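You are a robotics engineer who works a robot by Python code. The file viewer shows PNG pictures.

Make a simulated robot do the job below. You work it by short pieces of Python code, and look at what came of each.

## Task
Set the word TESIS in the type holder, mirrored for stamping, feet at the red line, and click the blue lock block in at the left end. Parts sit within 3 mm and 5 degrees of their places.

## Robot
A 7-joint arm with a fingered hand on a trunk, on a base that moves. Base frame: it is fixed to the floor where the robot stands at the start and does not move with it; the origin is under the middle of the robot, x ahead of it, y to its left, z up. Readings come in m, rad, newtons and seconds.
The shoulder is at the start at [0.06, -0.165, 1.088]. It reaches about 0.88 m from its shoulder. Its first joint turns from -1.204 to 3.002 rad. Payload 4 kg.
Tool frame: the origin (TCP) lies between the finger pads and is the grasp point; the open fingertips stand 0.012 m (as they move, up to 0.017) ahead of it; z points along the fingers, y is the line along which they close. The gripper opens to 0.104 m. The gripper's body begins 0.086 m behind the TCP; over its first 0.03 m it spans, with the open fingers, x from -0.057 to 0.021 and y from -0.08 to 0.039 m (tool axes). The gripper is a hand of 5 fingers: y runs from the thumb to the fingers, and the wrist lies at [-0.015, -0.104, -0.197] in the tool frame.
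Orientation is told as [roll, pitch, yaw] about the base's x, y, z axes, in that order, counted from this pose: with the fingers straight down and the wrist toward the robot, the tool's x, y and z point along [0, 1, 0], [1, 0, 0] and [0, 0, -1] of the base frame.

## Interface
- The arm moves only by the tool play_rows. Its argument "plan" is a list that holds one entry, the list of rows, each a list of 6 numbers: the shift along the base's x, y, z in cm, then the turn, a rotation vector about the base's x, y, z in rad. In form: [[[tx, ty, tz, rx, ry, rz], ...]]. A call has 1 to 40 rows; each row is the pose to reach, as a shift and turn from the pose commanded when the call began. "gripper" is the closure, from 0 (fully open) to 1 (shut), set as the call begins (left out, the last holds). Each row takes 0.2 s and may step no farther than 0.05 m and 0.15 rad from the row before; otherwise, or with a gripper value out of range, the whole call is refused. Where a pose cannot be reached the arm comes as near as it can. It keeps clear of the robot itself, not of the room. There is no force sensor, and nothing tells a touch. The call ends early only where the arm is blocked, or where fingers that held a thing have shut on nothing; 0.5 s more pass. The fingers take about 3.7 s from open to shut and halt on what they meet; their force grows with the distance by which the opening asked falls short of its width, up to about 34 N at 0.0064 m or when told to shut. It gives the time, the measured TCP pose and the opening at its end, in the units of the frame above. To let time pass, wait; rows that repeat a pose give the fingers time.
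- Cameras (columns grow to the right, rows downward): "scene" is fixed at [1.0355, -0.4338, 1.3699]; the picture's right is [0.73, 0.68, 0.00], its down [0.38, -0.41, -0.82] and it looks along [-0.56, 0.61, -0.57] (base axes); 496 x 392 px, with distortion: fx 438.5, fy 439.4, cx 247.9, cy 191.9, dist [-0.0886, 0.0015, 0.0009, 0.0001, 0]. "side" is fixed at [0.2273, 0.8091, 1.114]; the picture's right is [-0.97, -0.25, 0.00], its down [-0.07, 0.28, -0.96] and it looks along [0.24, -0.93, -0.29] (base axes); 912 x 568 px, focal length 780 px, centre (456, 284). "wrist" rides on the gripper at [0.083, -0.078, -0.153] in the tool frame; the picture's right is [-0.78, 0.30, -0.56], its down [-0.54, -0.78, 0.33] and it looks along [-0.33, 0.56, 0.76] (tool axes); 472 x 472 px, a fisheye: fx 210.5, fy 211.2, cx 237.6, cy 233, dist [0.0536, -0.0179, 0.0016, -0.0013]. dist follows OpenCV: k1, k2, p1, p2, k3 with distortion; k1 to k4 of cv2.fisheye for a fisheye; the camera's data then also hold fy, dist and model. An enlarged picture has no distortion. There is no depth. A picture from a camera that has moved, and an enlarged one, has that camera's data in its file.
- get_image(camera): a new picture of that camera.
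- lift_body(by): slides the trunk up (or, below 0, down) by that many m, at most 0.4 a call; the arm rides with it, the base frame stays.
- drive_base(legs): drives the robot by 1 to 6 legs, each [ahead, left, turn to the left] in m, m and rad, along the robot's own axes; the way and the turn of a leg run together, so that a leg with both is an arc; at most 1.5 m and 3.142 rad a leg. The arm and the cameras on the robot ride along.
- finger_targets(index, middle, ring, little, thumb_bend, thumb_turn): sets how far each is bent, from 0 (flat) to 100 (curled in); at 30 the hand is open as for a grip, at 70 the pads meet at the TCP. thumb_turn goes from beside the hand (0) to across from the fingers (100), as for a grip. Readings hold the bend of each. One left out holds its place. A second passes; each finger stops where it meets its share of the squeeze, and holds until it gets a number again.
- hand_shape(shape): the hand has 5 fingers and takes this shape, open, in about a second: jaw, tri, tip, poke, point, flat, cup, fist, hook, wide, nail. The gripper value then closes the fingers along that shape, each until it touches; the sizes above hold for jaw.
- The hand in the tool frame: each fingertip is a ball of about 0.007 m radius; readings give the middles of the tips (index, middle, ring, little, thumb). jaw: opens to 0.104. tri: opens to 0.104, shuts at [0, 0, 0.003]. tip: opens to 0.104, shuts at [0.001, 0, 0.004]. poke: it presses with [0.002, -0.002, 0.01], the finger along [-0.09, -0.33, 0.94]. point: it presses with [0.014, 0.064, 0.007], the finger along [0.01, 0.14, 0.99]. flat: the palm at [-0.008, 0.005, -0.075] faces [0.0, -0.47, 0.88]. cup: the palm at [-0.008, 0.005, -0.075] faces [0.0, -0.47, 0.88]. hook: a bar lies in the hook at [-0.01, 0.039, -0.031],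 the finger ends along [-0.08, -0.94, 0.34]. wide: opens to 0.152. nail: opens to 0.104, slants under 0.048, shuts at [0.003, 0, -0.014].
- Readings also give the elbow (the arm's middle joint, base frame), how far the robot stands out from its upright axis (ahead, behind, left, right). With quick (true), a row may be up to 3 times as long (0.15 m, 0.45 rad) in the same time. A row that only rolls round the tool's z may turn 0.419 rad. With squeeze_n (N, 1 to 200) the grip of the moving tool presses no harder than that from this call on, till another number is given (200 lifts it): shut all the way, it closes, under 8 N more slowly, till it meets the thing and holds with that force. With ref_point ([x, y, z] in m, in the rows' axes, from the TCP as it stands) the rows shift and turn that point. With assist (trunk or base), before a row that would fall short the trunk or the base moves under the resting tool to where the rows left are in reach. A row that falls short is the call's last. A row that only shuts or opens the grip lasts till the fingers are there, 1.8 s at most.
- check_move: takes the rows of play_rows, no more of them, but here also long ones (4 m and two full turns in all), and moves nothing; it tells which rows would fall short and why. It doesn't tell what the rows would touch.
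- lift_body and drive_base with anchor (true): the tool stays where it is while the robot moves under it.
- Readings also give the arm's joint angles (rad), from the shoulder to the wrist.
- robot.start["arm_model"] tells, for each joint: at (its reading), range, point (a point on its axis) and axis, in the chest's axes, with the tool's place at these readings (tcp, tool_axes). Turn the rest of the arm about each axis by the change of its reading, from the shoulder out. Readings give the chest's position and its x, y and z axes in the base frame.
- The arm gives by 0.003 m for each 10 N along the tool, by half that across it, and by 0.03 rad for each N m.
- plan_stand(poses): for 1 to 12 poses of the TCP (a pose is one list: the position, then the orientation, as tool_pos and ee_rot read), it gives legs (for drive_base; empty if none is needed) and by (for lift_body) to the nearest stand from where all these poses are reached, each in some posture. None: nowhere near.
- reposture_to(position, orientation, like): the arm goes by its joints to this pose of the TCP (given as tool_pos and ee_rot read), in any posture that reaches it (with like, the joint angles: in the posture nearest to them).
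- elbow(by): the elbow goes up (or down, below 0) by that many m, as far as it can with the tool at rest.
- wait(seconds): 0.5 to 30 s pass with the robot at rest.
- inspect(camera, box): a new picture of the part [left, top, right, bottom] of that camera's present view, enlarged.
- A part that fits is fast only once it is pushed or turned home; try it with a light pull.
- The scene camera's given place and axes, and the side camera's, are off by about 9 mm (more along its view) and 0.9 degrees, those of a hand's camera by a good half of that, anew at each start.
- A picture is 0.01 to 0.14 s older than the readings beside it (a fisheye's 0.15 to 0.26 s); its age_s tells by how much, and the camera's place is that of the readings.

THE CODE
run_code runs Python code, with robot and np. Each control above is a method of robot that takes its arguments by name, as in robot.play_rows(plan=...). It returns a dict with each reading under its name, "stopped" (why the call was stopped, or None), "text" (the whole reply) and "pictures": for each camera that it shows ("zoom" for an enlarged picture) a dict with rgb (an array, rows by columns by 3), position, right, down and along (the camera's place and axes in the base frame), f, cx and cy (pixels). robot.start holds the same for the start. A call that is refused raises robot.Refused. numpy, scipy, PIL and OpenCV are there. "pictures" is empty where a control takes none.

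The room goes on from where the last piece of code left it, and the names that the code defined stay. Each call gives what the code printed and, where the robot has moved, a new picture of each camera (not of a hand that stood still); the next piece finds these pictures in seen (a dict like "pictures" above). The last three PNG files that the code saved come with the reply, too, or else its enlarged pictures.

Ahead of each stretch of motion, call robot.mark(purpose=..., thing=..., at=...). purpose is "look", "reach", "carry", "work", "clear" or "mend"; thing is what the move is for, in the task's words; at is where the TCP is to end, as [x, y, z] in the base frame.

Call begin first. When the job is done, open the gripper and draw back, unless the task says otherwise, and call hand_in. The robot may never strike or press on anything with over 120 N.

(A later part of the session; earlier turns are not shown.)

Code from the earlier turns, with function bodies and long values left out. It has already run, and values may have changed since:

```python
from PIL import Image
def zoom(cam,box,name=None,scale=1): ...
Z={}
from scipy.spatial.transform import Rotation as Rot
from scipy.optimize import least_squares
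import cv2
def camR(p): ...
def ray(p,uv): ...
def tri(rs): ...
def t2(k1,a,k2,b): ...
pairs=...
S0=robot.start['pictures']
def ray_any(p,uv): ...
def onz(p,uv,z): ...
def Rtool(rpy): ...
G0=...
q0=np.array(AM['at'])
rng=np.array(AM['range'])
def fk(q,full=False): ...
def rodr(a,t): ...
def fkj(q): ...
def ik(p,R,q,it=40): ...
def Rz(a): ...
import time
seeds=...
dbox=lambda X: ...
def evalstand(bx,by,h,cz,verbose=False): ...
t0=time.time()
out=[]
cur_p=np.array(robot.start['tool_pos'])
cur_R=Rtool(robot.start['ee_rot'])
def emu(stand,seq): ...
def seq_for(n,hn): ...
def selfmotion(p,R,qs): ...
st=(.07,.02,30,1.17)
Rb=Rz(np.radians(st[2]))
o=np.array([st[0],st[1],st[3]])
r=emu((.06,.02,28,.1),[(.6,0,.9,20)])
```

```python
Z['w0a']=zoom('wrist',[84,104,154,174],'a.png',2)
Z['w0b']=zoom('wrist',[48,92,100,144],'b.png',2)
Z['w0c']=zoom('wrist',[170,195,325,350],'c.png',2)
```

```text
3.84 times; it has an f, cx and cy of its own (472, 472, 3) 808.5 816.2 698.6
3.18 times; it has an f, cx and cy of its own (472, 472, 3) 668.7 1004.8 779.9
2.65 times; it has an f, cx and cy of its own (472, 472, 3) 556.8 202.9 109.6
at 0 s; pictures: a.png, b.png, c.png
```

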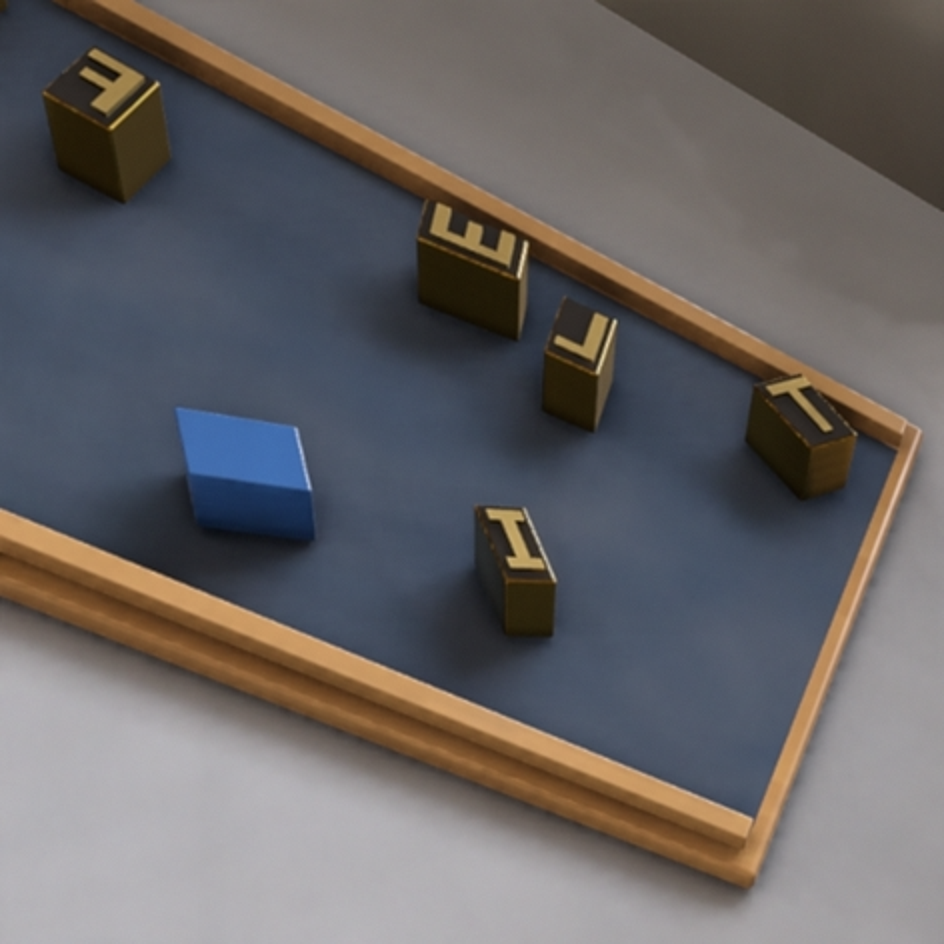

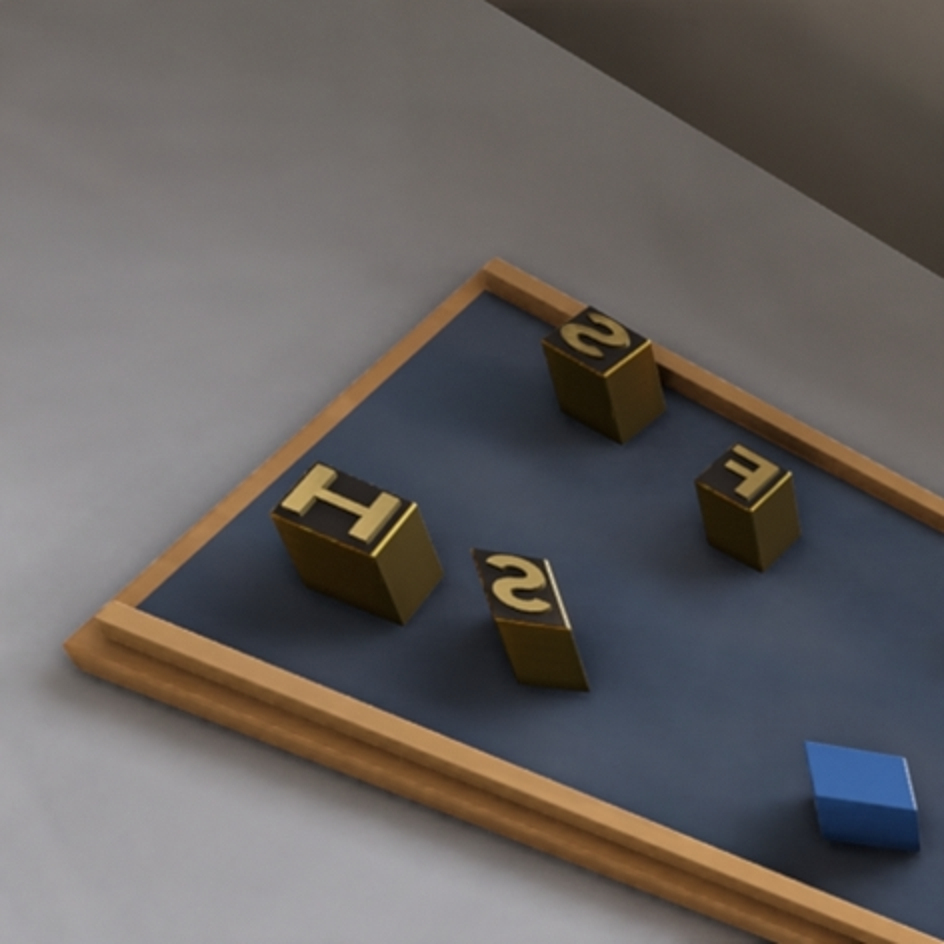

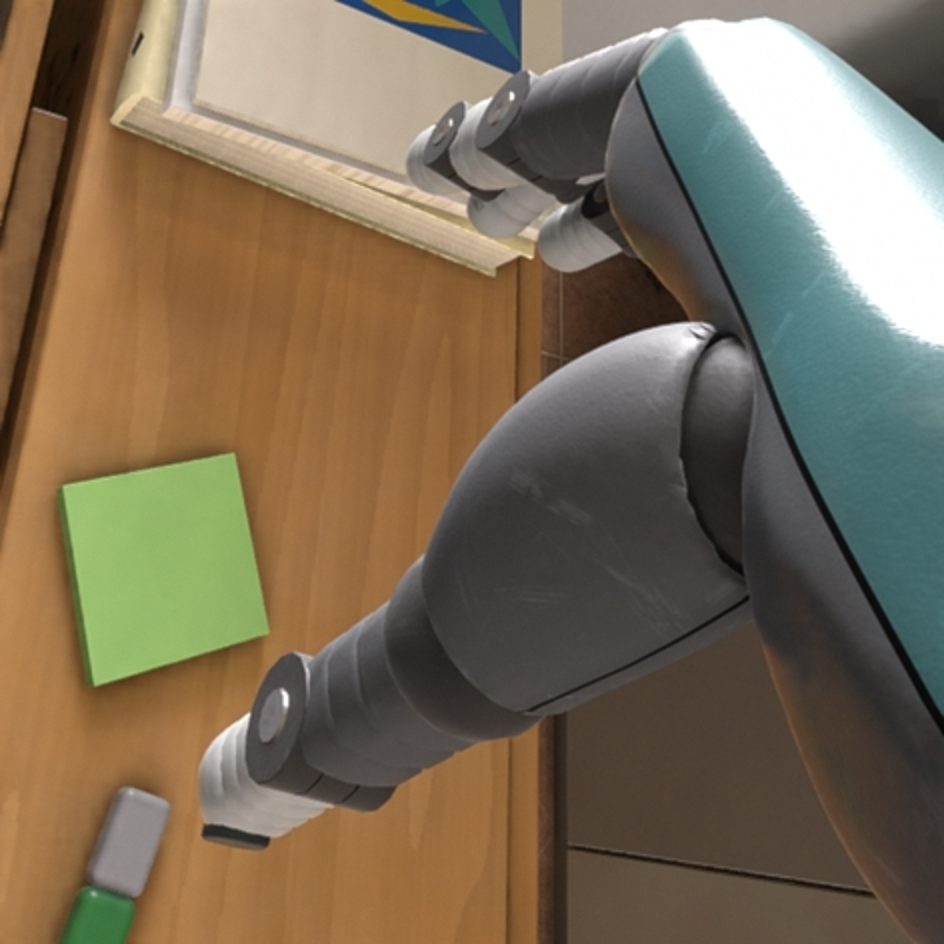

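```python
PAR={}  # name -> [value, prior mean, prior sd]
def addp(n,v,sd=None): PAR[n]=[float(v),float(v),sd]
for c,(sp,sr) in {'scene':(.007,.012),'side':(.007,.012),'wrist':(.004,.007)}.items():
    for i in range(3): addp(f'{c}_t{i}',0,sp*(1.5 if i==2 else 1)); addp(f'{c}_r{i}',0,sr)
init={'T':(.783,.0016,73.5,.0175),'E':(.756,.084,-64,.0157),'S1':(.638,.151,49,.0143),'I':(.675,.02,51,.0112),'S2':(.73,.2,11,.0143),'B':(.651,.072,-46,.02),'L':(.751,.051,20,.0133),'F':(.72,.154,12,.0135),'H':(.628,.183,18,.0187)}
wn=lambda n:'w_'+n[0]
for n,(x,y,a,w) in init.items():
    addp(n+'_x',x);addp(n+'_y',y);addp(n+'_a',np.radians(a));addp(wn(n),w,.003)
addp('len',.024,.002);addp('lenB',.024,.002);addp('hgt',.022,.003);addp('hgtB',.02,.003);addp('ztray',.744)
addp('h_x',.37);addp('h_y',.232);addp('h_a',np.radians(10.3));addp('h_z',.778);addp('h_W',.044,.003);addp('h_L',.117,.005);addp('h_H',.015,.005)
addp('s_W',.025,.003);addp('s_L',.098,.005);addp('s_D',.01,.004);addp('ch',.0015,.001);addp('red_w',.006,.002)
def V(): return {k:v[0] for k,v in PAR.items()}
def camname(k): return {'sc':'scene','sd':'side'}.get(k[:2],'wrist')
def campose(v,k):
    p=Z[k];c=camname(k)
    if '_R' not in p:p['_R']=camR(p)
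    R=p['_R']
    o=np.array(p['position'])+R@np.array([v[f'{c}_t{i}'] for i in range(3)])
    R=R@cv2.Rodrigues(np.array([v[f'{c}_r{i}'] for i in range(3)]))[0]
    g=p.get('grp')
    if c=='wrist' and g and g+'_t0' in v:
        Rg=cv2.Rodrigues(np.array([v[f'{g}_r{i}'] for i in range(3)]))[0];tp=np.array(ST[g]['tool_pos'])
        o=tp+Rg@(o-tp)+np.array([v[f'{g}_t{i}'] for i in range(3)]);R=Rg@R
    return o,R
def proj(v,k,X,cp=None):
    o,R=cp or campose(v,k);p=Z[k];Y=(np.atleast_2d(X)-o)@R
    return np.c_[p['f']*Y[:,0]/Y[:,2]+p['cx'],p['f']*Y[:,1]/Y[:,2]+p['cy']]
def rz(a):
    c,s=np.cos(a),np.sin(a);return np.array([[c,-s,0],[s,c,0],[0,0,1]])
def dims(v,n): return np.array([v['lenB' if n[0]=='B' else 'len'],v[wn(n)],v['hgtB' if n[0]=='B' else 'hgt']])
def ppose(v,n):
    # bottom-centre and rotation
    if n+'_z' in v: return np.array([v[n+'_x'],v[n+'_y'],v[n+'_z']]),rz(v[n+'_a'])@cv2.Rodrigues(np.array([v[n+'_rx'],v[n+'_ry'],0]))[0]
    return np.array([v[n+'_x'],v[n+'_y'],v['h_z']-v['s_D'] if '@' in n else v['ztray']]),rz(v[n+'_a'])
def pcorn(v,n,C):
    o,R=ppose(v,n);return o+(np.atleast_2d(C)*dims(v,n)*[.5,.5,1])@R.T
TOP=np.array([[1,1,1],[-1,1,1],[-1,-1,1],[1,-1,1.]]);BOT=TOP*[1,1,0]
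def hpt(v,L): return np.array([v['h_x'],v['h_y'],v['h_z']])+np.atleast_2d(L)@rz(v['h_a']).T
def hloc(v,kind,su,sv):
    if kind=='o':return [su*v['h_W']/2,sv*v['h_L']/2,0]
    if kind=='ob':return [su*v['h_W']/2,sv*v['h_L']/2,-v['h_H']]
    if kind=='om':return [su*v['h_W']/2,sv*v['h_L']/2,-v['s_D']]
    if kind=='f':return [su*v['s_W']/2,sv*v['s_L']/2,-v['s_D']]
    if kind=='c':return [su*v['s_W']/2,sv*v['s_L']/2,-v['ch']]
    if kind=='et':return [su*v['s_W']/2,sv*(v['s_L']/2+v['ch']),0]
    if kind=='sb':return [su*v['s_W']/2,sv*v['h_L']/2,-v['s_D']]
    if kind=='ro':return [-v['h_W']/2,sv*v['s_L']/2,0.0002]
    if kind=='ri':return [-v['h_W']/2+v['red_w'],sv*v['s_L']/2,0.0002]
ST={'g0':robot.start}
def toolpose(v,g):
    s=ST[g];p=np.array(s['tool_pos']);R=Rtool(s['ee_rot'])
    if g+'_t0' in v:
        p=p+np.array([v[f'{g}_t{i}'] for i in range(3)]);R=cv2.Rodrigues(np.array([v[f'{g}_r{i}'] for i in range(3)]))[0]@R
    return p,R
def addgrp(g,s,st=.0006,sr=.002):
    ST[g]=s
    for i in range(3):addp(f'{g}_t{i}',0,st);addp(f'{g}_r{i}',0,sr)
addgrp('g0',robot.start)
for k in('w0a','w0b','w0c','wr_tray'):Z[k]['grp']='g0'
SC=lambda k:1 if k[:2]=='sd' else 2
OBS=[] # (label,key,fn(v)->X,uv,sd)
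def obs_piece(k,n,top=(),bot=(),sd=1.0):
    v=V();top=np.array(top,float)/SC(k);P=proj(v,k,pcorn(v,n,TOP));off=top.mean(0)-P.mean(0) if len(top)==4 else 0
    C=[TOP[np.argmin(np.linalg.norm(P+off-u,axis=1))] for u in top];uv=list(top)
    Pb=proj(v,k,pcorn(v,n,BOT))
    for u in np.array(bot,float)/SC(k):C.append(BOT[np.argmin(np.linalg.norm(Pb+off-u,axis=1))]);uv.append(u)
    C=np.array(C);OBS.append((n,k,lambda v,n=n,C=C:pcorn(v,n,C),np.array(uv),sd))
def obs_hold(k,L,sd=1.0):
    OBS.append(('hold',k,lambda v,L=L:hpt(v,[hloc(v,*l[:3]) for l in L]),np.array([l[3] for l in L],float)/SC(k),sd))
def obs_tip(k,g,i,uv,sd=3.):
    def fn(v):
        p,R=toolpose(v,g);return p+R@np.array(ST[g]['fingertips'][i])
    OBS.append((f'tip{i}',k,fn,np.array([uv],float)/SC(k),sd))
for n,(k1,A,k2,B) in pairs.items():
    if n in init:
        bots={('H',0):[(292,293)],('S1',0):[(123,395),(253,384)],('S2',0):[(703,455),(833,501),(862,452)],('F',0):[(501,572),(632,620),(662,571)],('I',0):[(103,253),(246,236)],('E',0):[(862,313)],('L',0):[(589,363),(737,405)],('T',0):[(552,653),(625,739),(752,668)],
        ('L',1):[(238,278),(358,273)],('E',1):[(139,351),(221,346)],('I',1):[(781,236)],('S1',1):[(636,526)],('F',1):[(62,506),(190,507),(218,474)],('S2',1):[(66,408),(201,410),(236,373)],('H',1):[(654,435),(796,429)]}
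        obs_piece(k1,n,A,bots.get((n,0),()),.8);obs_piece(k2,n,B,bots.get((n,1),()),1.2)
obs_piece('w0a','F',[(92,47),(160,83),(111,127),(44,91)],[(59,167),(124,202),(171,156)])
obs_piece('w0a','E',[(427,199),(529,241),(521,279),(417,236)],[(419,299),(520,339)])
obs_piece('w0a','L',[(567,297),(617,319),(595,371),(544,348)],[(543,408),(594,431)])
obs_piece('w0a','T',[(753,385),(797,374),(857,433),(813,446)],[(746,437),(804,499),(847,485)])
obs_piece('w0a','I',[(476,505),(525,506),(556,581),(504,579)],[(505,634),(553,636)])
obs_piece('w0a','B',[(177,407),(298,426),(312,490),(188,474)])
obs_piece('w0b','H',[(318,462),(415,502),(374,556),(272,513)],[(302,581),(403,625),(443,573)])
obs_piece('w0b','S1',[(472,548),(547,559),(572,629),(495,619)],[(518,682),(590,691)])
obs_piece('w0b','S2',[(590,306),(652,341),(605,378),(542,342)],[(562,410),(622,444),(666,407)])
obs_hold('sc_hold',[('o',-1,-1,(247,376)),('o',-1,1,(563,127)),('o',1,1,(733,183)),('o',1,-1,(425,443)),('ob',1,-1,(428,505)),('ob',-1,-1,(251,440)),('ob',1,1,(733,243)),('om',1,-1,(427,483)),('f',-1,1,(578,196)),('c',-1,1,(577,164)),('sb',-1,-1,(287,431)),('sb',1,-1,(385,467)),('ro',0,-1,(276,355)),('ro',0,1,(538,144)),('ri',0,1,(561,152)),('ri',0,-1,(297,363))],.8)
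obs_hold('sd_hold',[('o',-1,-1,(627,47)),('o',-1,1,(611,441)),('o',1,1,(282,430)),('o',1,-1,(350,39)),('ob',1,1,(284,532)),('ob',-1,1,(608,543)),('om',1,1,(283,495)),('om',-1,1,(609,506)),('sb',1,1,(355,497)),('sb',-1,1,(536,503)),('c',1,-1,(409,76)),('c',-1,-1,(561,80)),('et',1,-1,(411,65)),('et',-1,-1,(563,69)),('et',1,1,(361,399)),('et',-1,1,(538,404)),('ro',0,-1,(627,73)),('ro',0,1,(613,402)),('ri',0,1,(568,400)),('ri',0,-1,(588,72))],1.2)
obs_tip('sd_hand2','g0',4,(680,431));obs_tip('sd_hand2','g0',0,(187,428))
obs_tip('sc_hand','g0',0,(456,545),4);obs_tip('sc_hand','g0',1,(322,622),4);obs_tip('sc_hand','g0',2,(172,650),4)
obs_tip('w0c','g0',4,(245,782),4);obs_tip('w0c','g0',0,(438,162),3);obs_tip('w0c','g0',1,(500,205),3);obs_tip('w0c','g0',2,(570,240),3)
def solve(free=None,obs=None,show=True):
    obs=OBS if obs is None else obs
    names=[n for n in PAR if free is None or free(n)];v=V()
    pri=[(i,PAR[n][1],PAR[n][2]) for i,n in enumerate(names) if PAR[n][2]]
    pi_=np.array([p[0] for p in pri],int);pm=np.array([p[1] for p in pri]);ps=np.array([p[2] for p in pri])
    def parts(x):
        v.update(zip(names,x));cps={};out=[]
        for o in obs:
            k=o[1]
            if k not in cps:cps[k]=campose(v,k)
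            d=proj(v,k,o[2](v),cps[k])-o[3]
            if len(o)>5:d=(d*o[5]).sum(1)
            out.append(d.ravel()/o[4])
        return out
    def f(x):
        r=np.concatenate(parts(x));r=np.sign(r)*np.sqrt(2*4*(np.sqrt(1+r*r/4)-1))
        return np.r_[r,(x[pi_]-pm)/ps]
    s=least_squares(f,np.array([PAR[n][0] for n in names]),x_scale=1e-3,method='lm',max_nfev=12*len(names)+100)
    for n,x in zip(names,s.x):PAR[n][0]=x
    cov=np.linalg.pinv(s.jac.T@s.jac);global SD;SD=dict(zip(names,np.sqrt(np.diag(cov))))
    if show: print('; '.join(f'{o[0]}/{o[1]} '+(str(np.round(r*o[4],1)) if len(r)==2 else '%.1f'%np.sqrt(np.mean((r*o[4])**2))) for o,r in zip(obs,parts(s.x))))
def show(f=lambda n:True):
    print('; '.join(f"{n} "+('%.2f±%.2f°'%(np.degrees(p[0]),np.degrees(SD.get(n,0))) if (n.endswith('_a') or '_r' in n[-3:]) else '%.2f±%.2f'%(p[0]*1e3,SD.get(n,0)*1e3)) for n,p in PAR.items() if f(n)))
solve();show()
```

```text
T/sc_t2 0.3; T/sd_t1 0.8; E/sc_t2 0.4; E/sd_t1 1.8; I/sc_t2 0.3; I/sd_t1 0.7; L/sc_t2 0.4; L/sd_t1 1.4; B/sc_t3 0.4; B/sd_t1 0.5; S1/sc_t1 0.4; S1/sd_t1 0.4; F/sc_t1 0.4; F/sd_t1 0.9; S2/sc_t1 0.5; S2/sd_t2 0.8; H/sc_t1 0.4; H/sd_t2 1.6; F/w0a 0.6; E/w0a 0.6; L/w0a 0.7; T/w0a 0.8; I/w0a 0.6; B/w0a 0.5; H/w0b 1.0; S1/w0b 0.6; S2/w0b 0.6; hold/sc_hold 0.4; hold/sd_hold 0.7; tip4/sd_hand2 [ 1.9 -0.4]; tip0/sd_hand2 [-1. -0.]; tip0/sc_hand [ 3.  -0.1]; tip1/sc_hand [-2.6 -2. ]; tip2/sc_hand [-2.5  2.7]; tip4/w0c [ 1.4 -1.6]; tip0/w0c [-1.7 -2. ]; tip1/w0c [ 0.7 -0.3]; tip2/w0c [0.1 0.5]
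scene_t0 0.76±2.81; scene_r0 -0.44±0.06°; scene_t1 3.05±1.31; scene_r1 -0.79±0.19°; scene_t2 -5.48±3.49; scene_r2 0.14±0.14°; side_t0 -1.73±4.34; side_r0 0.73±0.04°; side_t1 -0.14±1.50; side_r1 -0.02±0.21°; side_t2 -2.11±5.46; side_r2 0.02±0.07°; wrist_t0 8.84±0.82; wrist_r0 -0.39±0.17°; wrist_t1 -0.78±0.94; wrist_r1 -0.40±0.16°; wrist_t2 -7.85±1.38; wrist_r2 0.04±0.19°; T_x 790.68±2.20; T_y -17.04±1.90; T_a 74.23±0.39°; w_T 17.17±0.19; E_x 763.58±2.27; E_y 65.43±2.15; E_a -63.16±0.39°; w_E 15.45±0.16; S1_x 645.61±2.05; S1_y 130.30±2.26; S1_a 49.67±0.44°; w_S 14.33±0.15; I_x 683.09±1.82; I_y -0.35±1.75; I_a 51.07±0.48°; w_I 11.30±0.21; S2_x 736.72±2.47; S2_y 182.46±2.59; S2_a 12.68±0.41°; B_x 659.59±1.87; B_y 51.59±1.93; B_a -45.84±0.42°; w_B 19.68±0.20; L_x 758.90±2.17; L_y 31.84±2.01; L_a 21.48±0.45°; w_L 12.77±0.22; F_x 727.47±2.31; F_y 134.89±2.38; F_a 12.93±0.41°; w_F 13.63±0.18; H_x 635.36±2.12; H_y 163.05±2.40; H_a 19.81±0.39°; w_H 18.48±0.22; len 23.47±0.13; lenB 23.62±0.27; hgt 21.33±0.13; hgtB 19.17±0.16; ztray 748.56±1.58; h_x 375.05±1.99; h_y 209.25±2.60; h_a 10.72±0.22°; h_z 776.14±1.47; h_W 44.44±0.25; h_L 117.23±0.62; h_H 15.70±0.17; s_W 24.30±0.18; s_L 97.84±0.53; s_D 9.95±0.13; ch 1.25±0.12; red_w 6.02±0.13; g0_t0 -0.03±0.60; g0_r0 0.04±0.11°; g0_t1 0.01±0.60; g0_r1 0.05±0.11°; g0_t2 0.01±0.60; g0_r2 -0.00±0.11°
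at 0 s; pictures: none, as the robot has not moved
```

```python
v=V()
for n in ('T','E','S1','I','S2','B'):G0[n]=(v[n+'_x'],v[n+'_y'],np.degrees(v[n+'_a']))
for n,s in (('h1',-.04),('h2',.04)):
    X=hpt(v,[0,s,0])[0];G0[n]=(X[0],X[1],np.degrees(v['h_a']))
for st in [(.08,.03,28,1.2),(.09,.02,25,1.2),(.08,.02,32,1.22),(.1,.03,20,1.21)]:
    print(st);evalstand(*st,True)
st=(.08,.03,28,1.2);Rb=Rz(np.radians(st[2]));o=np.array([st[0],st[1],st[3]])
x,y,a=G0['T'];p=Rb.T@(np.array([x,y,.87])-o);R=Rb.T@Rtool([0,0,np.radians(a)])
L=selfmotion(p,R,seeds[2]);qT=min(L,key=lambda l:abs(l[0][2]+.8))[0];print(qT)
for s in np.linspace(0,1,11):
    pp,RR,P,J=fkj(q0+(qT-q0)*s);print(np.round(Rb@pp+o,3),np.round(Rb@P[3]+o,3),np.round(Rb@RR[:,2],2))
print('board foot',onz(S0['wrist'],(120,348),0),onz(S0['wrist'],(135,392),.73),'desk',onz(S0['side'],(659,341),.72))
print('curtain',tri([ray_any(S0['side'],(80,277)),ray_any(S0['wrist'],(221,103))]))
for uv in [(85,345),(70,325),(40,307),(5,302),(78,375),(66,400)]:print(onz(S0['wrist'],uv,.2))
```

```text
(0.08, 0.03, 28, 1.2)
T 0.0 [ 0.75  0.79 -0.68  0.83  1.62 -1.06 -1.19] marg 0.80 dchest 0.484 elbow [ 0.4764 -0.2065  1.0304]
E 0.0 [ 0.69  0.15 -0.22  0.99 -0.39 -1.7   1.62] marg 0.31 dchest 0.511 elbow [ 0.4324 -0.02    0.9529]
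S1 0.0 [ 0.41  0.76 -0.68  1.68  0.7  -0.93  0.22] marg 0.83 dchest 0.361 elbow [ 0.4163 -0.2284  0.9729]
I 0.0 [ 0.28  1.03 -0.57  1.61  1.11 -0.73 -0.12] marg 0.90 dchest 0.367 elbow [ 0.402  -0.3056  1.0289]
S2 0.0 [ 0.64  0.45 -0.71  1.32  0.25 -1.15  0.84] marg 0.85 dchest 0.449 elbow [ 0.4464 -0.1121  0.9592]
B 0.0 [ 0.28  0.16 -0.18  1.62 -0.45 -1.75  1.32] marg 0.26 dchest 0.383 elbow [ 0.3306 -0.0765  0.883 ]
h1 0.0 [-0.2   0.16 -0.73  2.26 -0.56 -1.63  0.9 ] marg 0.26 dchest 0.137 elbow [ 0.1815 -0.1456  0.8664]
h2 0.0 [-0.11 -0.06 -0.81  2.06 -0.68 -1.64  0.9 ] marg 0.35 dchest 0.158 elbow [ 0.172  -0.0671  0.8623]
(0.09, 0.02, 25, 1.2)
T 0.0 [ 0.78  0.74 -0.73  0.87  1.59 -1.04 -1.14] marg 0.83 dchest 0.475 elbow [ 0.4796 -0.2196  1.0271]
E 0.0 [ 0.71  0.09 -0.27  0.96 -0.4  -1.7   1.64] marg 0.30 dchest 0.511 elbow [ 0.4362 -0.026   0.956 ]
S1 0.0 [ 0.45  0.68 -0.73  1.68  0.66 -0.96  0.23] marg 0.84 dchest 0.362 elbow [ 0.4187 -0.2303  0.9631]
I 0.0 [ 0.34  0.96 -0.62  1.62  1.04 -0.78 -0.09] marg 0.89 dchest 0.361 elbow [ 0.4033 -0.3115  1.0135]
S2 0.0 [ 0.66  0.37 -0.75  1.3   0.22 -1.16  0.84] marg 0.77 dchest 0.449 elbow [ 0.4487 -0.1138  0.9565]
B 0.0 [ 0.3   0.09 -0.22  1.6  -0.5  -1.75  1.31] marg 0.26 dchest 0.383 elbow [ 0.3301 -0.0755  0.8823]
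h1 0.0 [-0.19  0.1  -0.79  2.22 -0.6  -1.62  0.88] marg 0.29 dchest 0.132 elbow [ 0.1754 -0.1424  0.8644]
h2 0.0 [-0.07 -0.07 -0.89  2.01 -0.67 -1.67  0.94] marg 0.33 dchest 0.150 elbow [ 0.1855 -0.0714  0.8623]
(0.08, 0.02, 32, 1.22)
T 0.0 [ 0.67  0.83 -0.64  0.82  1.67 -1.01 -1.21] marg 0.79 dchest 0.487 elbow [ 0.481  -0.2078  1.0459]
E 0.0 [ 0.65  0.19 -0.16  0.97 -0.39 -1.67  1.65] marg 0.34 dchest 0.513 elbow [ 0.4333 -0.0212  0.9668]
S1 0.0 [ 0.34  0.78 -0.64  1.66  0.67 -0.87  0.26] marg 0.85 dchest 0.366 elbow [ 0.4221 -0.2303  0.9918]
I 0.0 [ 0.19  1.07 -0.55  1.59  1.1  -0.65 -0.08] marg 0.92 dchest 0.373 elbow [ 0.4135 -0.3074  1.0545]
S2 0.0 [ 0.58  0.48 -0.66  1.31  0.22 -1.11  0.87] marg 0.88 dchest 0.451 elbow [ 0.4477 -0.1126  0.973 ]
B 0.0 [ 0.24  0.18 -0.13  1.59 -0.44 -1.72  1.37] marg 0.29 dchest 0.385 elbow [ 0.3316 -0.0835  0.9004]
h1 0.0 [-0.22  0.17 -0.69  2.21 -0.57 -1.59  0.97] marg 0.30 dchest 0.151 elbow [ 0.191  -0.1568  0.8883]
h2 0.0 [-0.11 -0.03 -0.77  2.01 -0.66 -1.62  0.98] marg 0.38 dchest 0.176 elbow [ 0.1856 -0.0787  0.8813]
(0.1, 0.03, 20, 1.21)
T 0.0 [ 0.82  0.65 -0.79  0.82  1.58 -1.04 -1.17] marg 0.79 dchest 0.473 elbow [ 0.4786 -0.2124  1.0324]
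E 0.0 [ 0.72  0.04 -0.36  0.92 -0.38 -1.68  1.67] marg 0.33 dchest 0.509 elbow [ 0.4371 -0.0269  0.9675]
S1 0.0 [ 0.48  0.61 -0.78  1.65  0.65 -0.96  0.19] marg 0.86 dchest 0.360 elbow [ 0.4099 -0.2246  0.9635]
I 0.0 [ 0.4   0.87 -0.67  1.6   1.02 -0.81 -0.15] marg 0.92 dchest 0.361 elbow [ 0.3941 -0.3034  1.0068]
S2 0.0 [ 0.67  0.3  -0.8   1.27  0.19 -1.14  0.83] marg 0.70 dchest 0.447 elbow [ 0.4426 -0.1092  0.9614]
B 0.0 [ 0.3   0.06 -0.3   1.57 -0.5  -1.72  1.32] marg 0.29 dchest 0.381 elbow [ 0.3272 -0.0752  0.8917]
h1 0.0 [-0.21  0.11 -0.85  2.19 -0.61 -1.57  0.86] marg 0.32 dchest 0.125 elbow [ 0.1634 -0.1421  0.8757]
h2 0.0 [-0.1  -0.07 -0.96  1.99 -0.69 -1.62  0.93] marg 0.33 dchest 0.135 elbow [ 0.1752 -0.0725  0.873 ]
[ 0.8868  0.9747 -0.8134  1.0868  1.6929 -1.1279 -0.9562]
[ 0.594 -0.02   1.145] [ 0.338 -0.352  1.366] [ 0. -0. -1.]
[ 0.63  -0.047  1.145] [ 0.344 -0.368  1.331] [ 0.02  0.03 -1.  ]
[ 0.662 -0.074  1.135] [ 0.352 -0.378  1.295] [ 0.02  0.06 -1.  ]
[ 0.69  -0.096  1.114] [ 0.363 -0.382  1.259] [ 0.02  0.08 -1.  ]
[ 0.715 -0.111  1.085] [ 0.376 -0.38   1.224] [ 0.01  0.09 -1.  ]
[ 0.736 -0.117  1.05 ] [ 0.392 -0.371  1.191] [-0.01  0.09 -1.  ]
[ 0.753 -0.113  1.011] [ 0.409 -0.357  1.161] [-0.02  0.09 -1.  ]
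[ 0.767 -0.1    0.971] [ 0.427 -0.336  1.134] [-0.03  0.07 -1.  ]
[ 0.778 -0.079  0.934] [ 0.446 -0.311  1.113] [-0.03  0.05 -1.  ]
[ 0.785 -0.05   0.899] [ 0.465 -0.282  1.096] [-0.02  0.03 -1.  ]
[ 0.791 -0.017  0.87 ] [ 0.483 -0.248  1.084] [ 0. -0. -1.]
board foot [ 0.2144 -0.3455  0.    ] [ 0.2285 -0.323   0.73  ] desk [ 0.2079 -0.2694  0.72  ]
curtain (array([ 1.0584, -0.1397,  0.7945]), [np.float64(0.005676609567455833), np.float64(0.00567660956745557)])
[ 0.1796 -0.1844  0.2   ]
[ 0.222  -0.0929  0.2   ]
[0.2143 0.0558 0.2   ]
[0.1328 0.2099 0.2   ]
[ 0.0447 -0.206   0.2   ]
[-0.0915 -0.1956  0.2   ]
at 0 s; pictures: none, as the robot has not moved
```

```python
v=V()
pT=[v['T_x'],v['T_y'],0.86]
robot.mark(purpose='reach',thing='type T',at=[v['T_x'],v['T_y'],0.768])
r=robot.drive_base(legs=[[0.088,-0.003,np.radians(30)]]);print(r['text'])
if not r['stopped']:
    r=robot.lift_body(by=0.12);print(r['text'])
    r=robot.hand_shape(shape='tip');print(r['text'])
last=r
```

```text
t: 2.3
tool_pos: [0.605, -0.0181, 1.0306]
ee_rot: [0.002, 0.005, 0.522]
finger_gap: 0.1036
shape: jaw
bend: [30.0, 30.0, 30.0, 30.0, 30.0, 97.0]
fingertips: [[0.0068, 0.0582, 0.0032], [-0.0116, 0.059, 0.0039], [-0.0282, 0.0589, 0.0004], [-0.043, 0.0556, -0.0189], [-0.0001, -0.059, 0.0023]]
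joint angles: [0.182, 2.07, 0.045, 2.21, 1.693, -0.946, 0.73]
elbow: [0.3541, -0.3585, 1.2515]
trunk travel left (down, up): [-0.583, 0.327]
robot x, y, heading: [0.0847, 0.0234, 0.525]
stands out: [0.509, 0.24, 0.24, 0.548]
chest position: [0.0874, 0.0178, 1.0869]
chest axes: [[0.8671, 0.4981, -0.0012], [-0.4981, 0.8671, 0.0034], [0.0028, -0.0023, 1.0]]
t: 4.4
tool_pos: [0.6054, -0.0175, 1.1496]
ee_rot: [0.002, 0.005, 0.522]
finger_gap: 0.1036
shape: jaw
bend: [30.0, 30.0, 30.0, 30.0, 30.0, 97.0]
fingertips: [[0.0068, 0.0582, 0.0032], [-0.0116, 0.059, 0.0039], [-0.0282, 0.0589, 0.0004], [-0.043, 0.0556, -0.0189], [-0.0001, -0.059, 0.0023]]
joint angles: [0.178, 2.072, 0.045, 2.21, 1.691, -0.942, 0.731]
elbow: [0.3594, -0.3559, 1.3714]
trunk travel left (down, up): [-0.703, 0.207]
robot x, y, heading: [0.0849, 0.0234, 0.525]
stands out: [0.509, 0.24, 0.24, 0.548]
chest position: [0.0881, 0.0171, 1.2084]
chest axes: [[0.8669, 0.4984, -0.0012], [-0.4984, 0.8669, 0.0035], [0.0028, -0.0024, 1.0]]
t: 5.3
tool_pos: [0.6066, -0.0183, 1.1507]
ee_rot: [0.002, 0.003, 0.522]
finger_gap: 0.0979
shape: tip
bend: [31.0, 90.0, 93.0, 92.0, 33.0, 97.0]
fingertips: [[-0.0002, 0.0581, 0.0019], [-0.0088, -0.0043, -0.0434], [-0.0252, -0.0067, -0.0513], [-0.0357, -0.0093, -0.0549], [-0.0001, -0.059, 0.0023]]
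joint angles: [0.18, 2.073, 0.045, 2.21, 1.693, -0.944, 0.731]
elbow: [0.3594, -0.3559, 1.3714]
trunk travel left (down, up): [-0.703, 0.207]
robot x, y, heading: [0.0849, 0.0234, 0.525]
stands out: [0.5, 0.24, 0.24, 0.548]
chest position: [0.0879, 0.0171, 1.2085]
chest axes: [[0.8669, 0.4984, -0.001], [-0.4984, 0.8669, 0.0034], [0.0026, -0.0025, 1.0]]
at 5 s; pictures: scene, wrist, side
```

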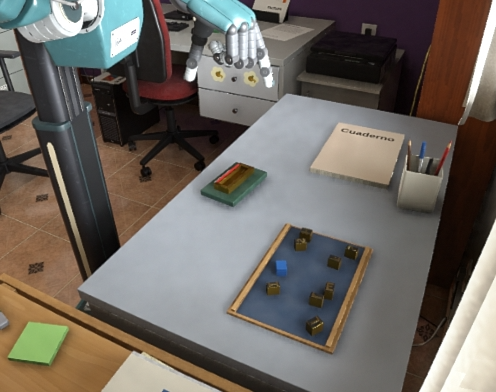

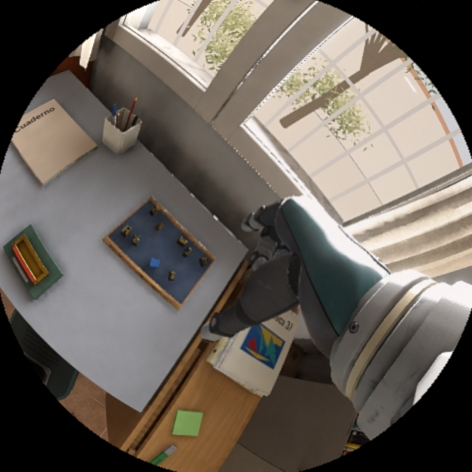

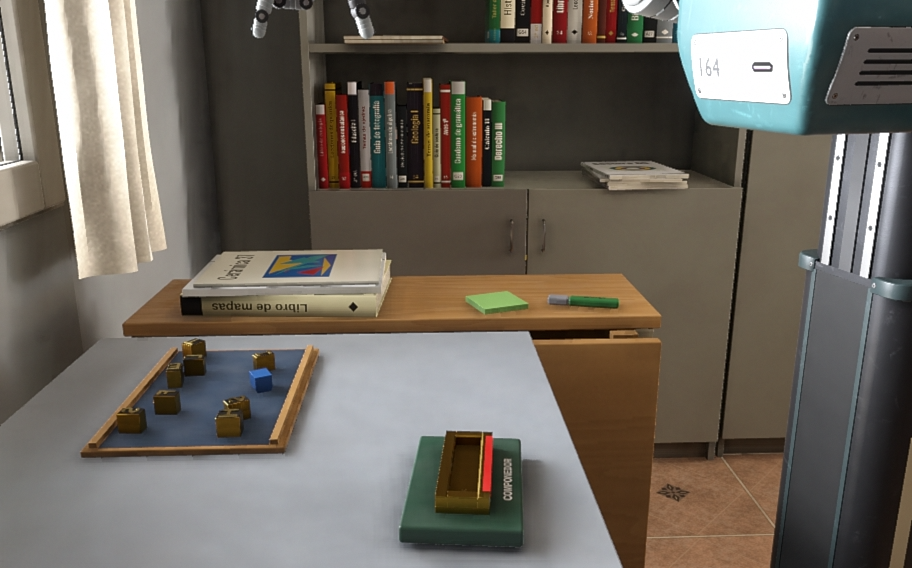

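```python
def zoom(cam,box,name=None,scale=1,quiet=True):
    r=robot.inspect(camera=cam,box=[int(round(b)) for b in box])
    p=r['pictures']['zoom']
    if name:
        im=Image.fromarray(p['rgb'])
        if scale!=1: im=im.resize((im.width*scale,im.height*scale),Image.BICUBIC)
        im.save(name)
    return p
r=robot.get_image(camera='wrist');print(r['text']);print({k:v for k,v in r['pictures']['wrist'].items() if k!='rgb'})
addgrp('g1',last)
Z['sc_g1']=zoom('scene',[182,25,282,103],'a.png',2)
Z['sd_g1']=zoom('side',[238,0,390,95],'b.png',1)
Z['w1a']=zoom('wrist',[112,198,212,298],'c.png',2);Z['w1a']['grp']='g1'
def he(p,s):
    R=Rtool(s['ee_rot']);return R.T@(np.array(p['position'])-np.array(s['tool_pos'])),R.T@camR(p)
print(he(Z['w1a'],last),he(Z['w0a'],robot.start))
```

```text
taken
{'position': array([0.4974, 0.0156, 1.303 ]), 'right': array([ 0.6454, -0.5244,  0.5555]), 'down': array([-0.4068, -0.8514, -0.3311]), 'along': array([ 0.6466, -0.0122, -0.7628]), 'f': 210.5, 'cx': 237.6, 'cy': 233.0, 'fy': 211.2, 'dist': array([ 0.0536, -0.0179,  0.0016, -0.0013]), 'model': 'fisheye', 'age_s': 0.23}
(array([ 0.0841, -0.0782, -0.1519]), array([[-0.7752, -0.5359, -0.3345],
       [ 0.2963, -0.7761,  0.5566],
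       [-0.5579,  0.3324,  0.7604]])) (array([ 0.0836, -0.0765, -0.1524]), array([[-0.7776, -0.5335, -0.3328],
       [ 0.2952, -0.7771,  0.5558],
       [-0.5551,  0.334 ,  0.7618]]))
at 8 s; pictures: a.png, b.png, c.png
```

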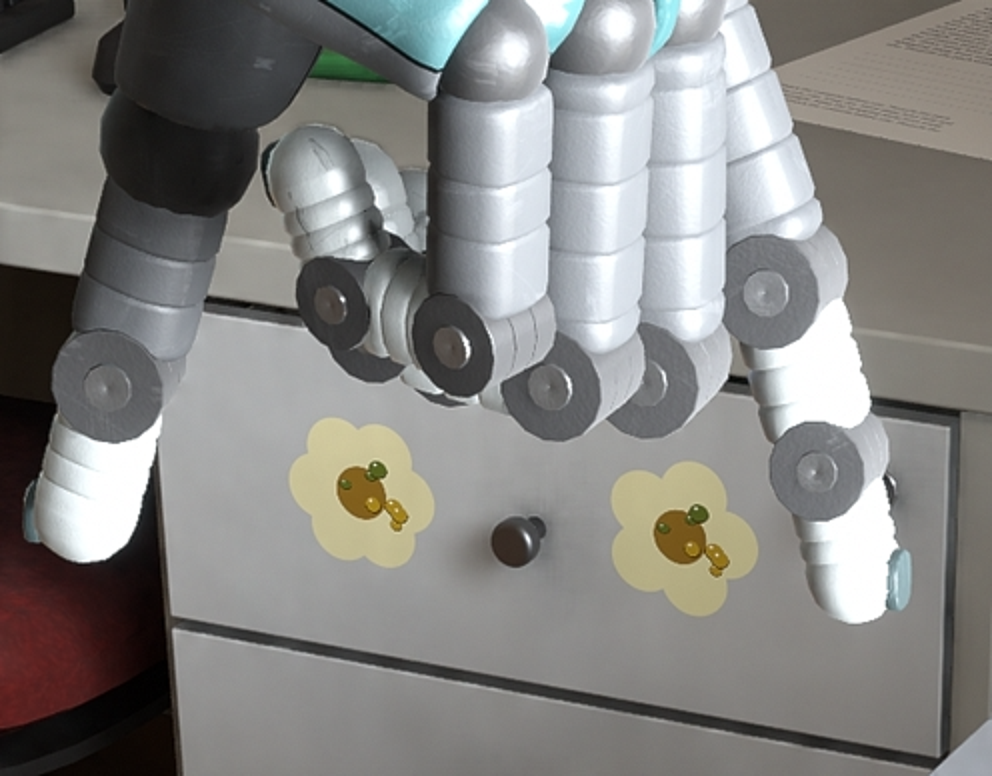

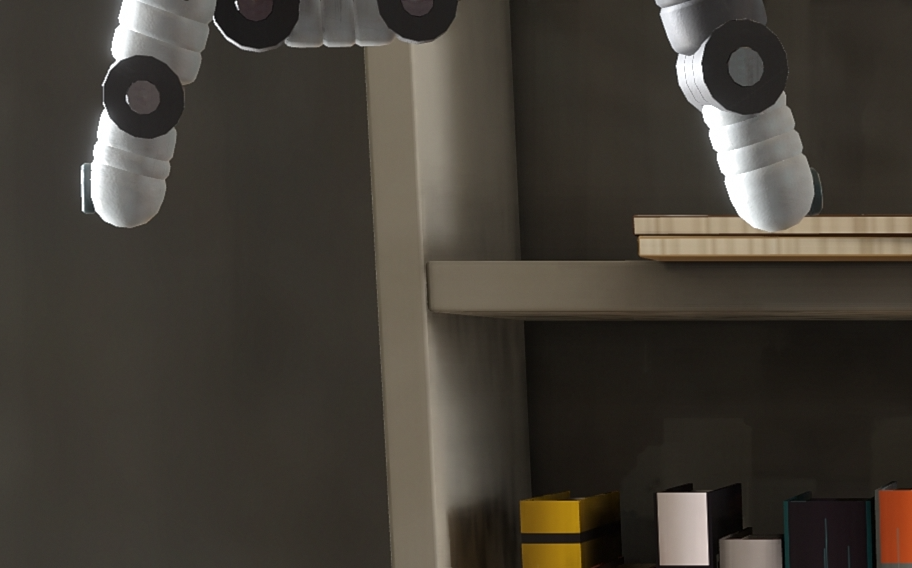

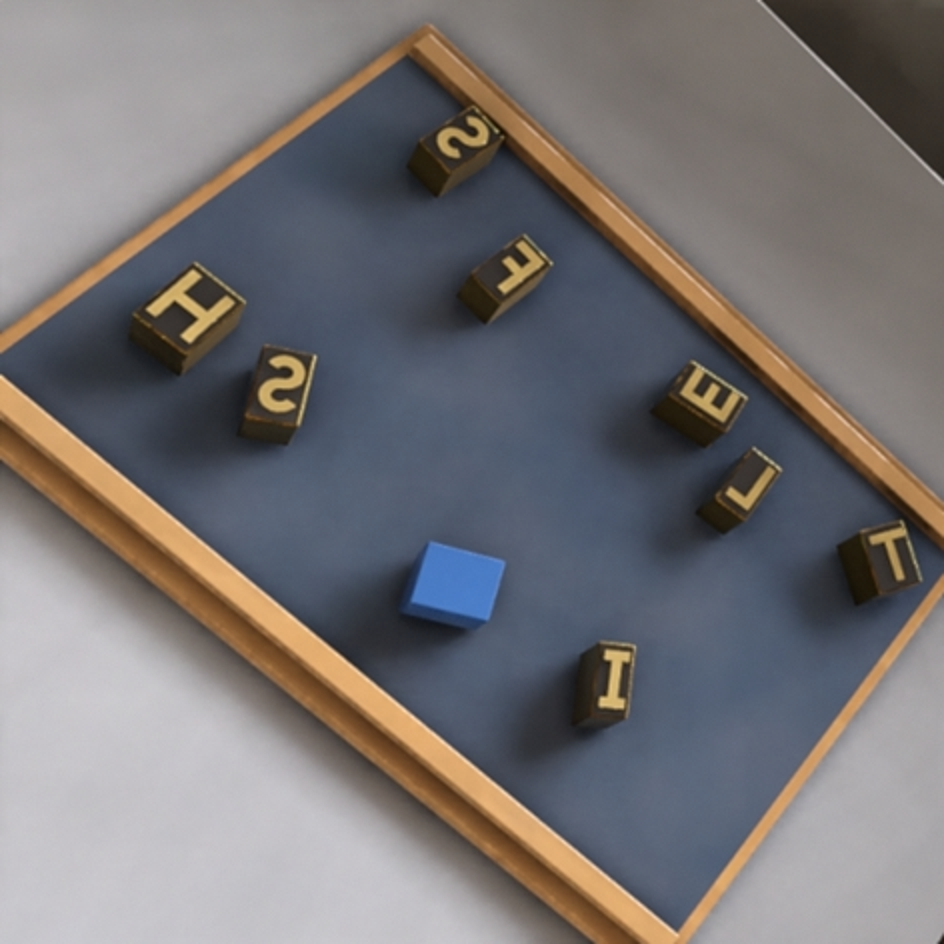

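```python
Z['w1b']=zoom('wrist',[6,230,56,292],'a.png',2);Z['w1b']['grp']='g1'
Z['w1c']=zoom('wrist',[170,195,325,350],'b.png',2);Z['w1c']['grp']='g1'
```

```text
at 9 s; pictures: a.png, b.png
```

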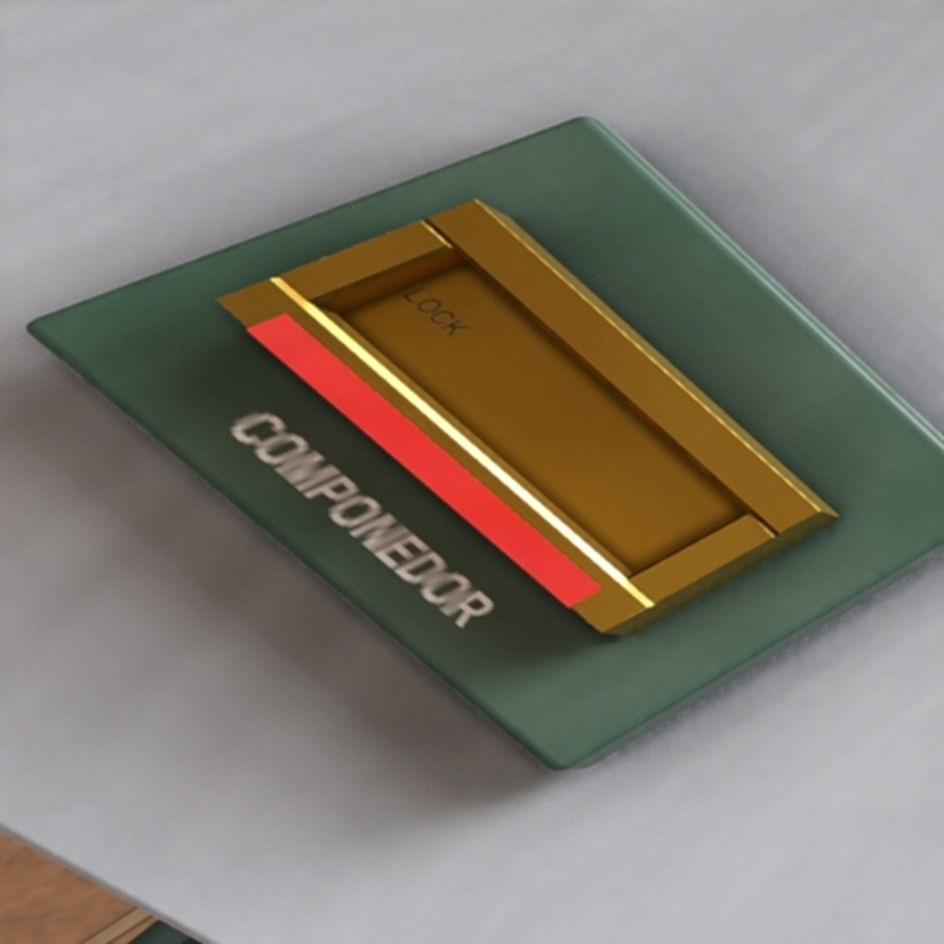

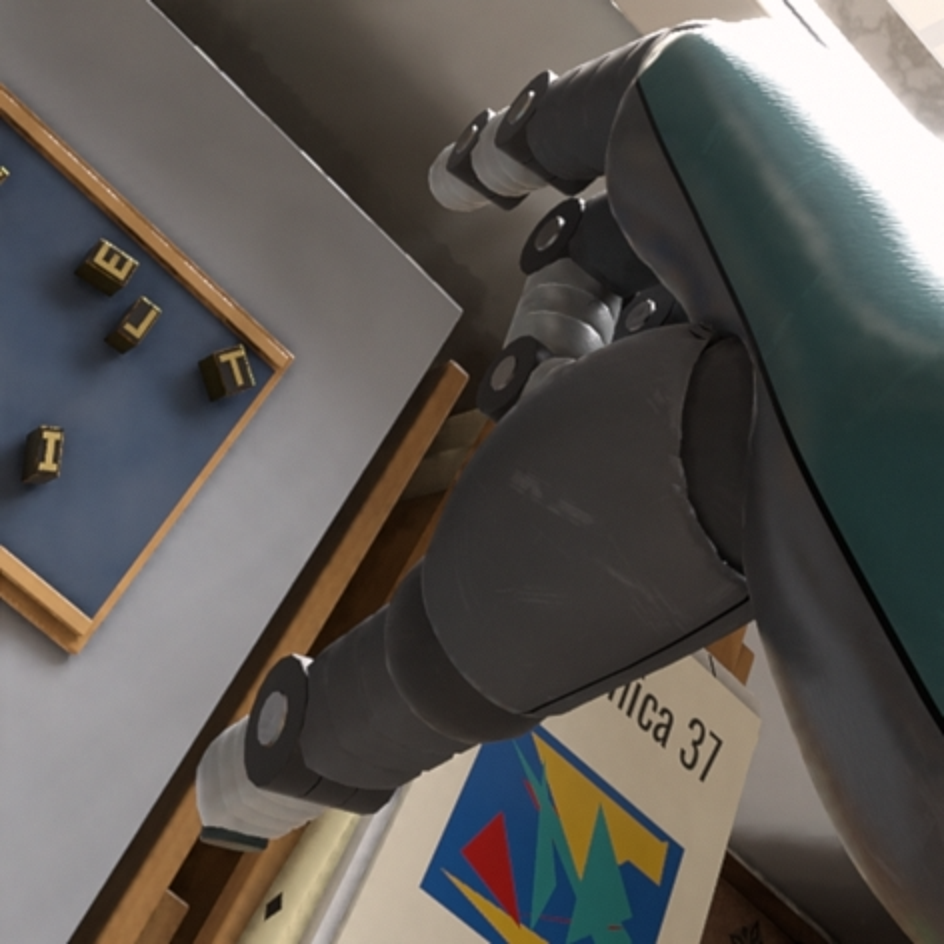

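```python
HEp=np.array([0.0834,-0.0778,-0.1526]);M=(he(Z['w1a'],last)[1]+he(Z['w0a'],robot.start)[1])/2;U_,_,V_=np.linalg.svd(M);HER=U_@V_
def campose(v,k):
    p=Z[k];c=camname(k)
    if c=='wrist':
        tp,tR=toolpose(v,p['grp']);o=tp+tR@HEp;R=tR@HER
    else:
        if '_R' not in p:p['_R']=camR(p)
        R=p['_R'];o=np.array(p['position'])
    o=o+R@np.array([v[f'{c}_t{i}'] for i in range(3)])
    return o,R@cv2.Rodrigues(np.array([v[f'{c}_r{i}'] for i in range(3)]))[0]
obs_tip('sc_g1','g1',4,(87,513),2);obs_tip('sc_g1','g1',0,(851,578),2)
obs_tip('sd_g1','g1',4,(771,188),3);obs_tip('sd_g1','g1',0,(129,191),3)
obs_tip('w1c','g1',4,(243,785),4);obs_tip('w1c','g1',0,(460,180),2)
for n,t,b in [('H',[(195,262),(246,303),(186,353),(134,313)],[]),('S1',[(264,345),(317,354),(298,429),(245,419)],[(238,435),(288,445)]),('S2',[(473,104),(506,136),(451,174),(419,143)],[(408,163),(440,196)]),('F',[(524,234),(553,264),(501,302),(472,272)],[(458,293),(487,323)]),('E',[(693,360),(747,398),(724,432),(669,394)],[(652,410),(705,447)]),('L',[(752,447),(782,468),(746,518),(716,497)],[(697,513),(726,534)]),('T',[(859,532),(903,520),(921,581),(877,594)],[(838,546),(857,606)]),('I',[(600,642),(636,644),(628,717),(592,715)],[(574,725)]),('B',[(431,541),(505,561),(488,621),(413,602)],[])]:
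    obs_piece('w1a',n,t,b,.8)
obs_hold('w1b',[('o',-1,1,(217,300)),('o',1,1,(476,199)),('o',1,-1,(821,511)),('o',-1,-1,(601,632)),('ro',0,1,(247,329)),('ri',0,1,(286,314)),('ri',0,-1,(603,592)),('ro',0,-1,(571,607)),('f',1,1,(466,261)),('ob',1,-1,(839,517))],1.)
solve();show()
def cmp_g(g,k):
    v=V();tp,tR=toolpose(v,g);p=Z[k];R=camR(p)@HER.T;pc=np.array(p['position'])-R@HEp
    print(g,'fit-reading',(tp-ST[g]['tool_pos'])*1e3,Rot.from_matrix(tR@Rtool(ST[g]['ee_rot']).T).as_rotvec()*1e3,'fit-cam',(tp-pc)*1e3,Rot.from_matrix(tR@R.T).as_rotvec()*1e3)
cmp_g('g0','w0a');cmp_g('g1','w1a')
```

```text
T/sc_t2 0.3; T/sd_t1 0.9; E/sc_t2 0.5; E/sd_t1 1.8; I/sc_t2 0.3; I/sd_t1 0.7; L/sc_t2 0.3; L/sd_t1 1.5; B/sc_t3 0.4; B/sd_t1 0.6; S1/sc_t1 0.4; S1/sd_t1 0.5; F/sc_t1 0.4; F/sd_t1 0.9; S2/sc_t1 0.5; S2/sd_t2 0.9; H/sc_t1 0.4; H/sd_t2 1.6; F/w0a 0.6; E/w0a 0.6; L/w0a 0.7; T/w0a 0.8; I/w0a 0.6; B/w0a 0.6; H/w0b 1.0; S1/w0b 0.5; S2/w0b 0.6; hold/sc_hold 0.5; hold/sd_hold 0.7; tip4/sd_hand2 [2.1 0. ]; tip0/sd_hand2 [1.6 0.9]; tip0/sc_hand [2.7 1. ]; tip1/sc_hand [-2.3 -1.1]; tip2/sc_hand [-1.8  3.6]; tip4/w0c [ 0.9 -0.4]; tip0/w0c [-2.7  0.1]; tip1/w0c [-0.4  1.6]; tip2/w0c [-1.1  2.3]; tip4/sc_g1 [ 0.5 -0.1]; tip0/sc_g1 [ 0.6 -3. ]; tip4/sd_g1 [-0.9  5.1]; tip0/sd_g1 [-0.8 -3.7]; tip4/w1c [ 1.9 -1.9]; tip0/w1c [ 1.2 -0.6]; H/w1a 0.3; S1/w1a 0.8; S2/w1a 0.9; F/w1a 0.5; E/w1a 0.6; L/w1a 0.5; T/w1a 0.7; I/w1a 0.4; B/w1a 0.4; hold/w1b 1.0
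scene_t0 2.62±1.68; scene_r0 -0.49±0.05°; scene_t1 2.22±0.87; scene_r1 -0.76±0.13°; scene_t2 -9.68±1.53; scene_r2 0.17±0.09°; side_t0 -3.41±2.61; side_r0 0.72±0.03°; side_t1 0.37±0.95; side_r1 0.01±0.14°; side_t2 -7.72±2.24; side_r2 0.04±0.05°; wrist_t0 9.27±0.58; wrist_r0 -0.40±0.12°; wrist_t1 -2.68±0.67; wrist_r1 -0.45±0.11°; wrist_t2 -7.99±0.68; wrist_r2 0.17±0.13°; T_x 793.21±0.85; T_y -15.84±0.95; T_a 74.17±0.34°; w_T 17.33±0.16; E_x 766.04±0.91; E_y 67.10±0.98; E_a -63.35±0.34°; w_E 15.54±0.14; S1_x 647.52±0.91; S1_y 132.32±0.93; S1_a 49.54±0.38°; w_S 14.48±0.13; I_x 685.12±0.74; I_y 0.99±0.80; I_a 51.20±0.42°; w_I 11.35±0.19; S2_x 739.20±1.07; S2_y 184.67±1.11; S2_a 12.75±0.35°; B_x 661.55±0.78; B_y 53.20±0.83; B_a -45.91±0.37°; w_B 19.79±0.17; L_x 761.34±0.86; L_y 33.32±0.94; L_a 21.66±0.40°; w_L 12.84±0.19; F_x 729.86±0.97; F_y 136.88±1.02; F_a 12.83±0.36°; w_F 13.70±0.16; H_x 637.29±0.96; H_y 165.24±0.97; H_a 19.68±0.34°; w_H 18.56±0.19; len 23.57±0.07; lenB 23.60±0.22; hgt 21.41±0.08; hgtB 19.25±0.13; ztray 747.71±0.94; h_x 375.69±1.12; h_y 211.79±1.09; h_a 10.69±0.15°; h_z 775.32±0.90; h_W 44.65±0.14; h_L 117.83±0.34; h_H 15.76±0.15; s_W 24.37±0.14; s_L 98.43±0.29; s_D 9.98±0.12; ch 1.25±0.12; red_w 6.05±0.12; g0_t0 0.10±0.55; g0_r0 0.02±0.09°; g0_t1 0.05±0.54; g0_r1 0.09±0.08°; g0_t2 0.29±0.49; g0_r2 0.00±0.08°; g1_t0 -0.16±0.55; g1_r0 0.00±0.09°; g1_t1 -0.07±0.54; g1_r1 0.04±0.09°; g1_t2 -0.30±0.49; g1_r2 -0.02±0.08°
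g0 fit-reading [0.1021 0.0525 0.2945] [0.373  1.5332 0.0095] fit-cam [-1.1358 -0.3791  0.6121] [-1.3589  1.3714  0.8286]
g1 fit-reading [-0.1575 -0.0697 -0.3035] [ 0.0525  0.6891 -0.2919] fit-cam [ 0.3882 -0.3768  0.2392] [ 1.4728  1.6914 -1.1135]
at 9 s; pictures: none, as the robot has not moved
```

```python
v=V()
robot.mark(purpose='reach',thing='type T',at=[v['T_x'],v['T_y'],0.768])
r=robot.reposture_to(position=[v['T_x'],v['T_y'],0.85],orientation=[0,0,v['T_a']],like=[0.85,0.95,-0.85,1.0,1.72,-1.08,-1.03]);print(r['text']);last=r
CMD=[np.array([v['T_x'],v['T_y'],0.85]),Rtool([0,0,v['T_a']])]
```

```text
t: 12.6
tool_pos: [0.7926, -0.0152, 0.8502]
ee_rot: [0.0, 0.002, 1.297]
finger_gap: 0.0979
shape: tip
bend: [31.0, 93.0, 95.0, 96.0, 30.0, 97.0]
fingertips: [[-0.0002, 0.0581, 0.0019], [-0.0096, -0.0045, -0.0469], [-0.025, -0.0071, -0.0554], [-0.0373, -0.0076, -0.0605], [0.0002, -0.0596, 0.0024]]
joint angles: [0.801, 0.991, -0.778, 1.127, 1.674, -1.068, -0.935]
elbow: [0.4871, -0.2561, 1.0826]
trunk travel left (down, up): [-0.703, 0.207]
robot x, y, heading: [0.0849, 0.0234, 0.525]
stands out: [0.657, 0.24, 0.24, 0.525]
chest position: [0.0892, 0.0168, 1.2085]
chest axes: [[0.867, 0.4984, -0.0023], [-0.4984, 0.867, 0.0038], [0.0039, -0.0021, 1.0]]
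at 13 s; pictures: scene, wrist, side
```

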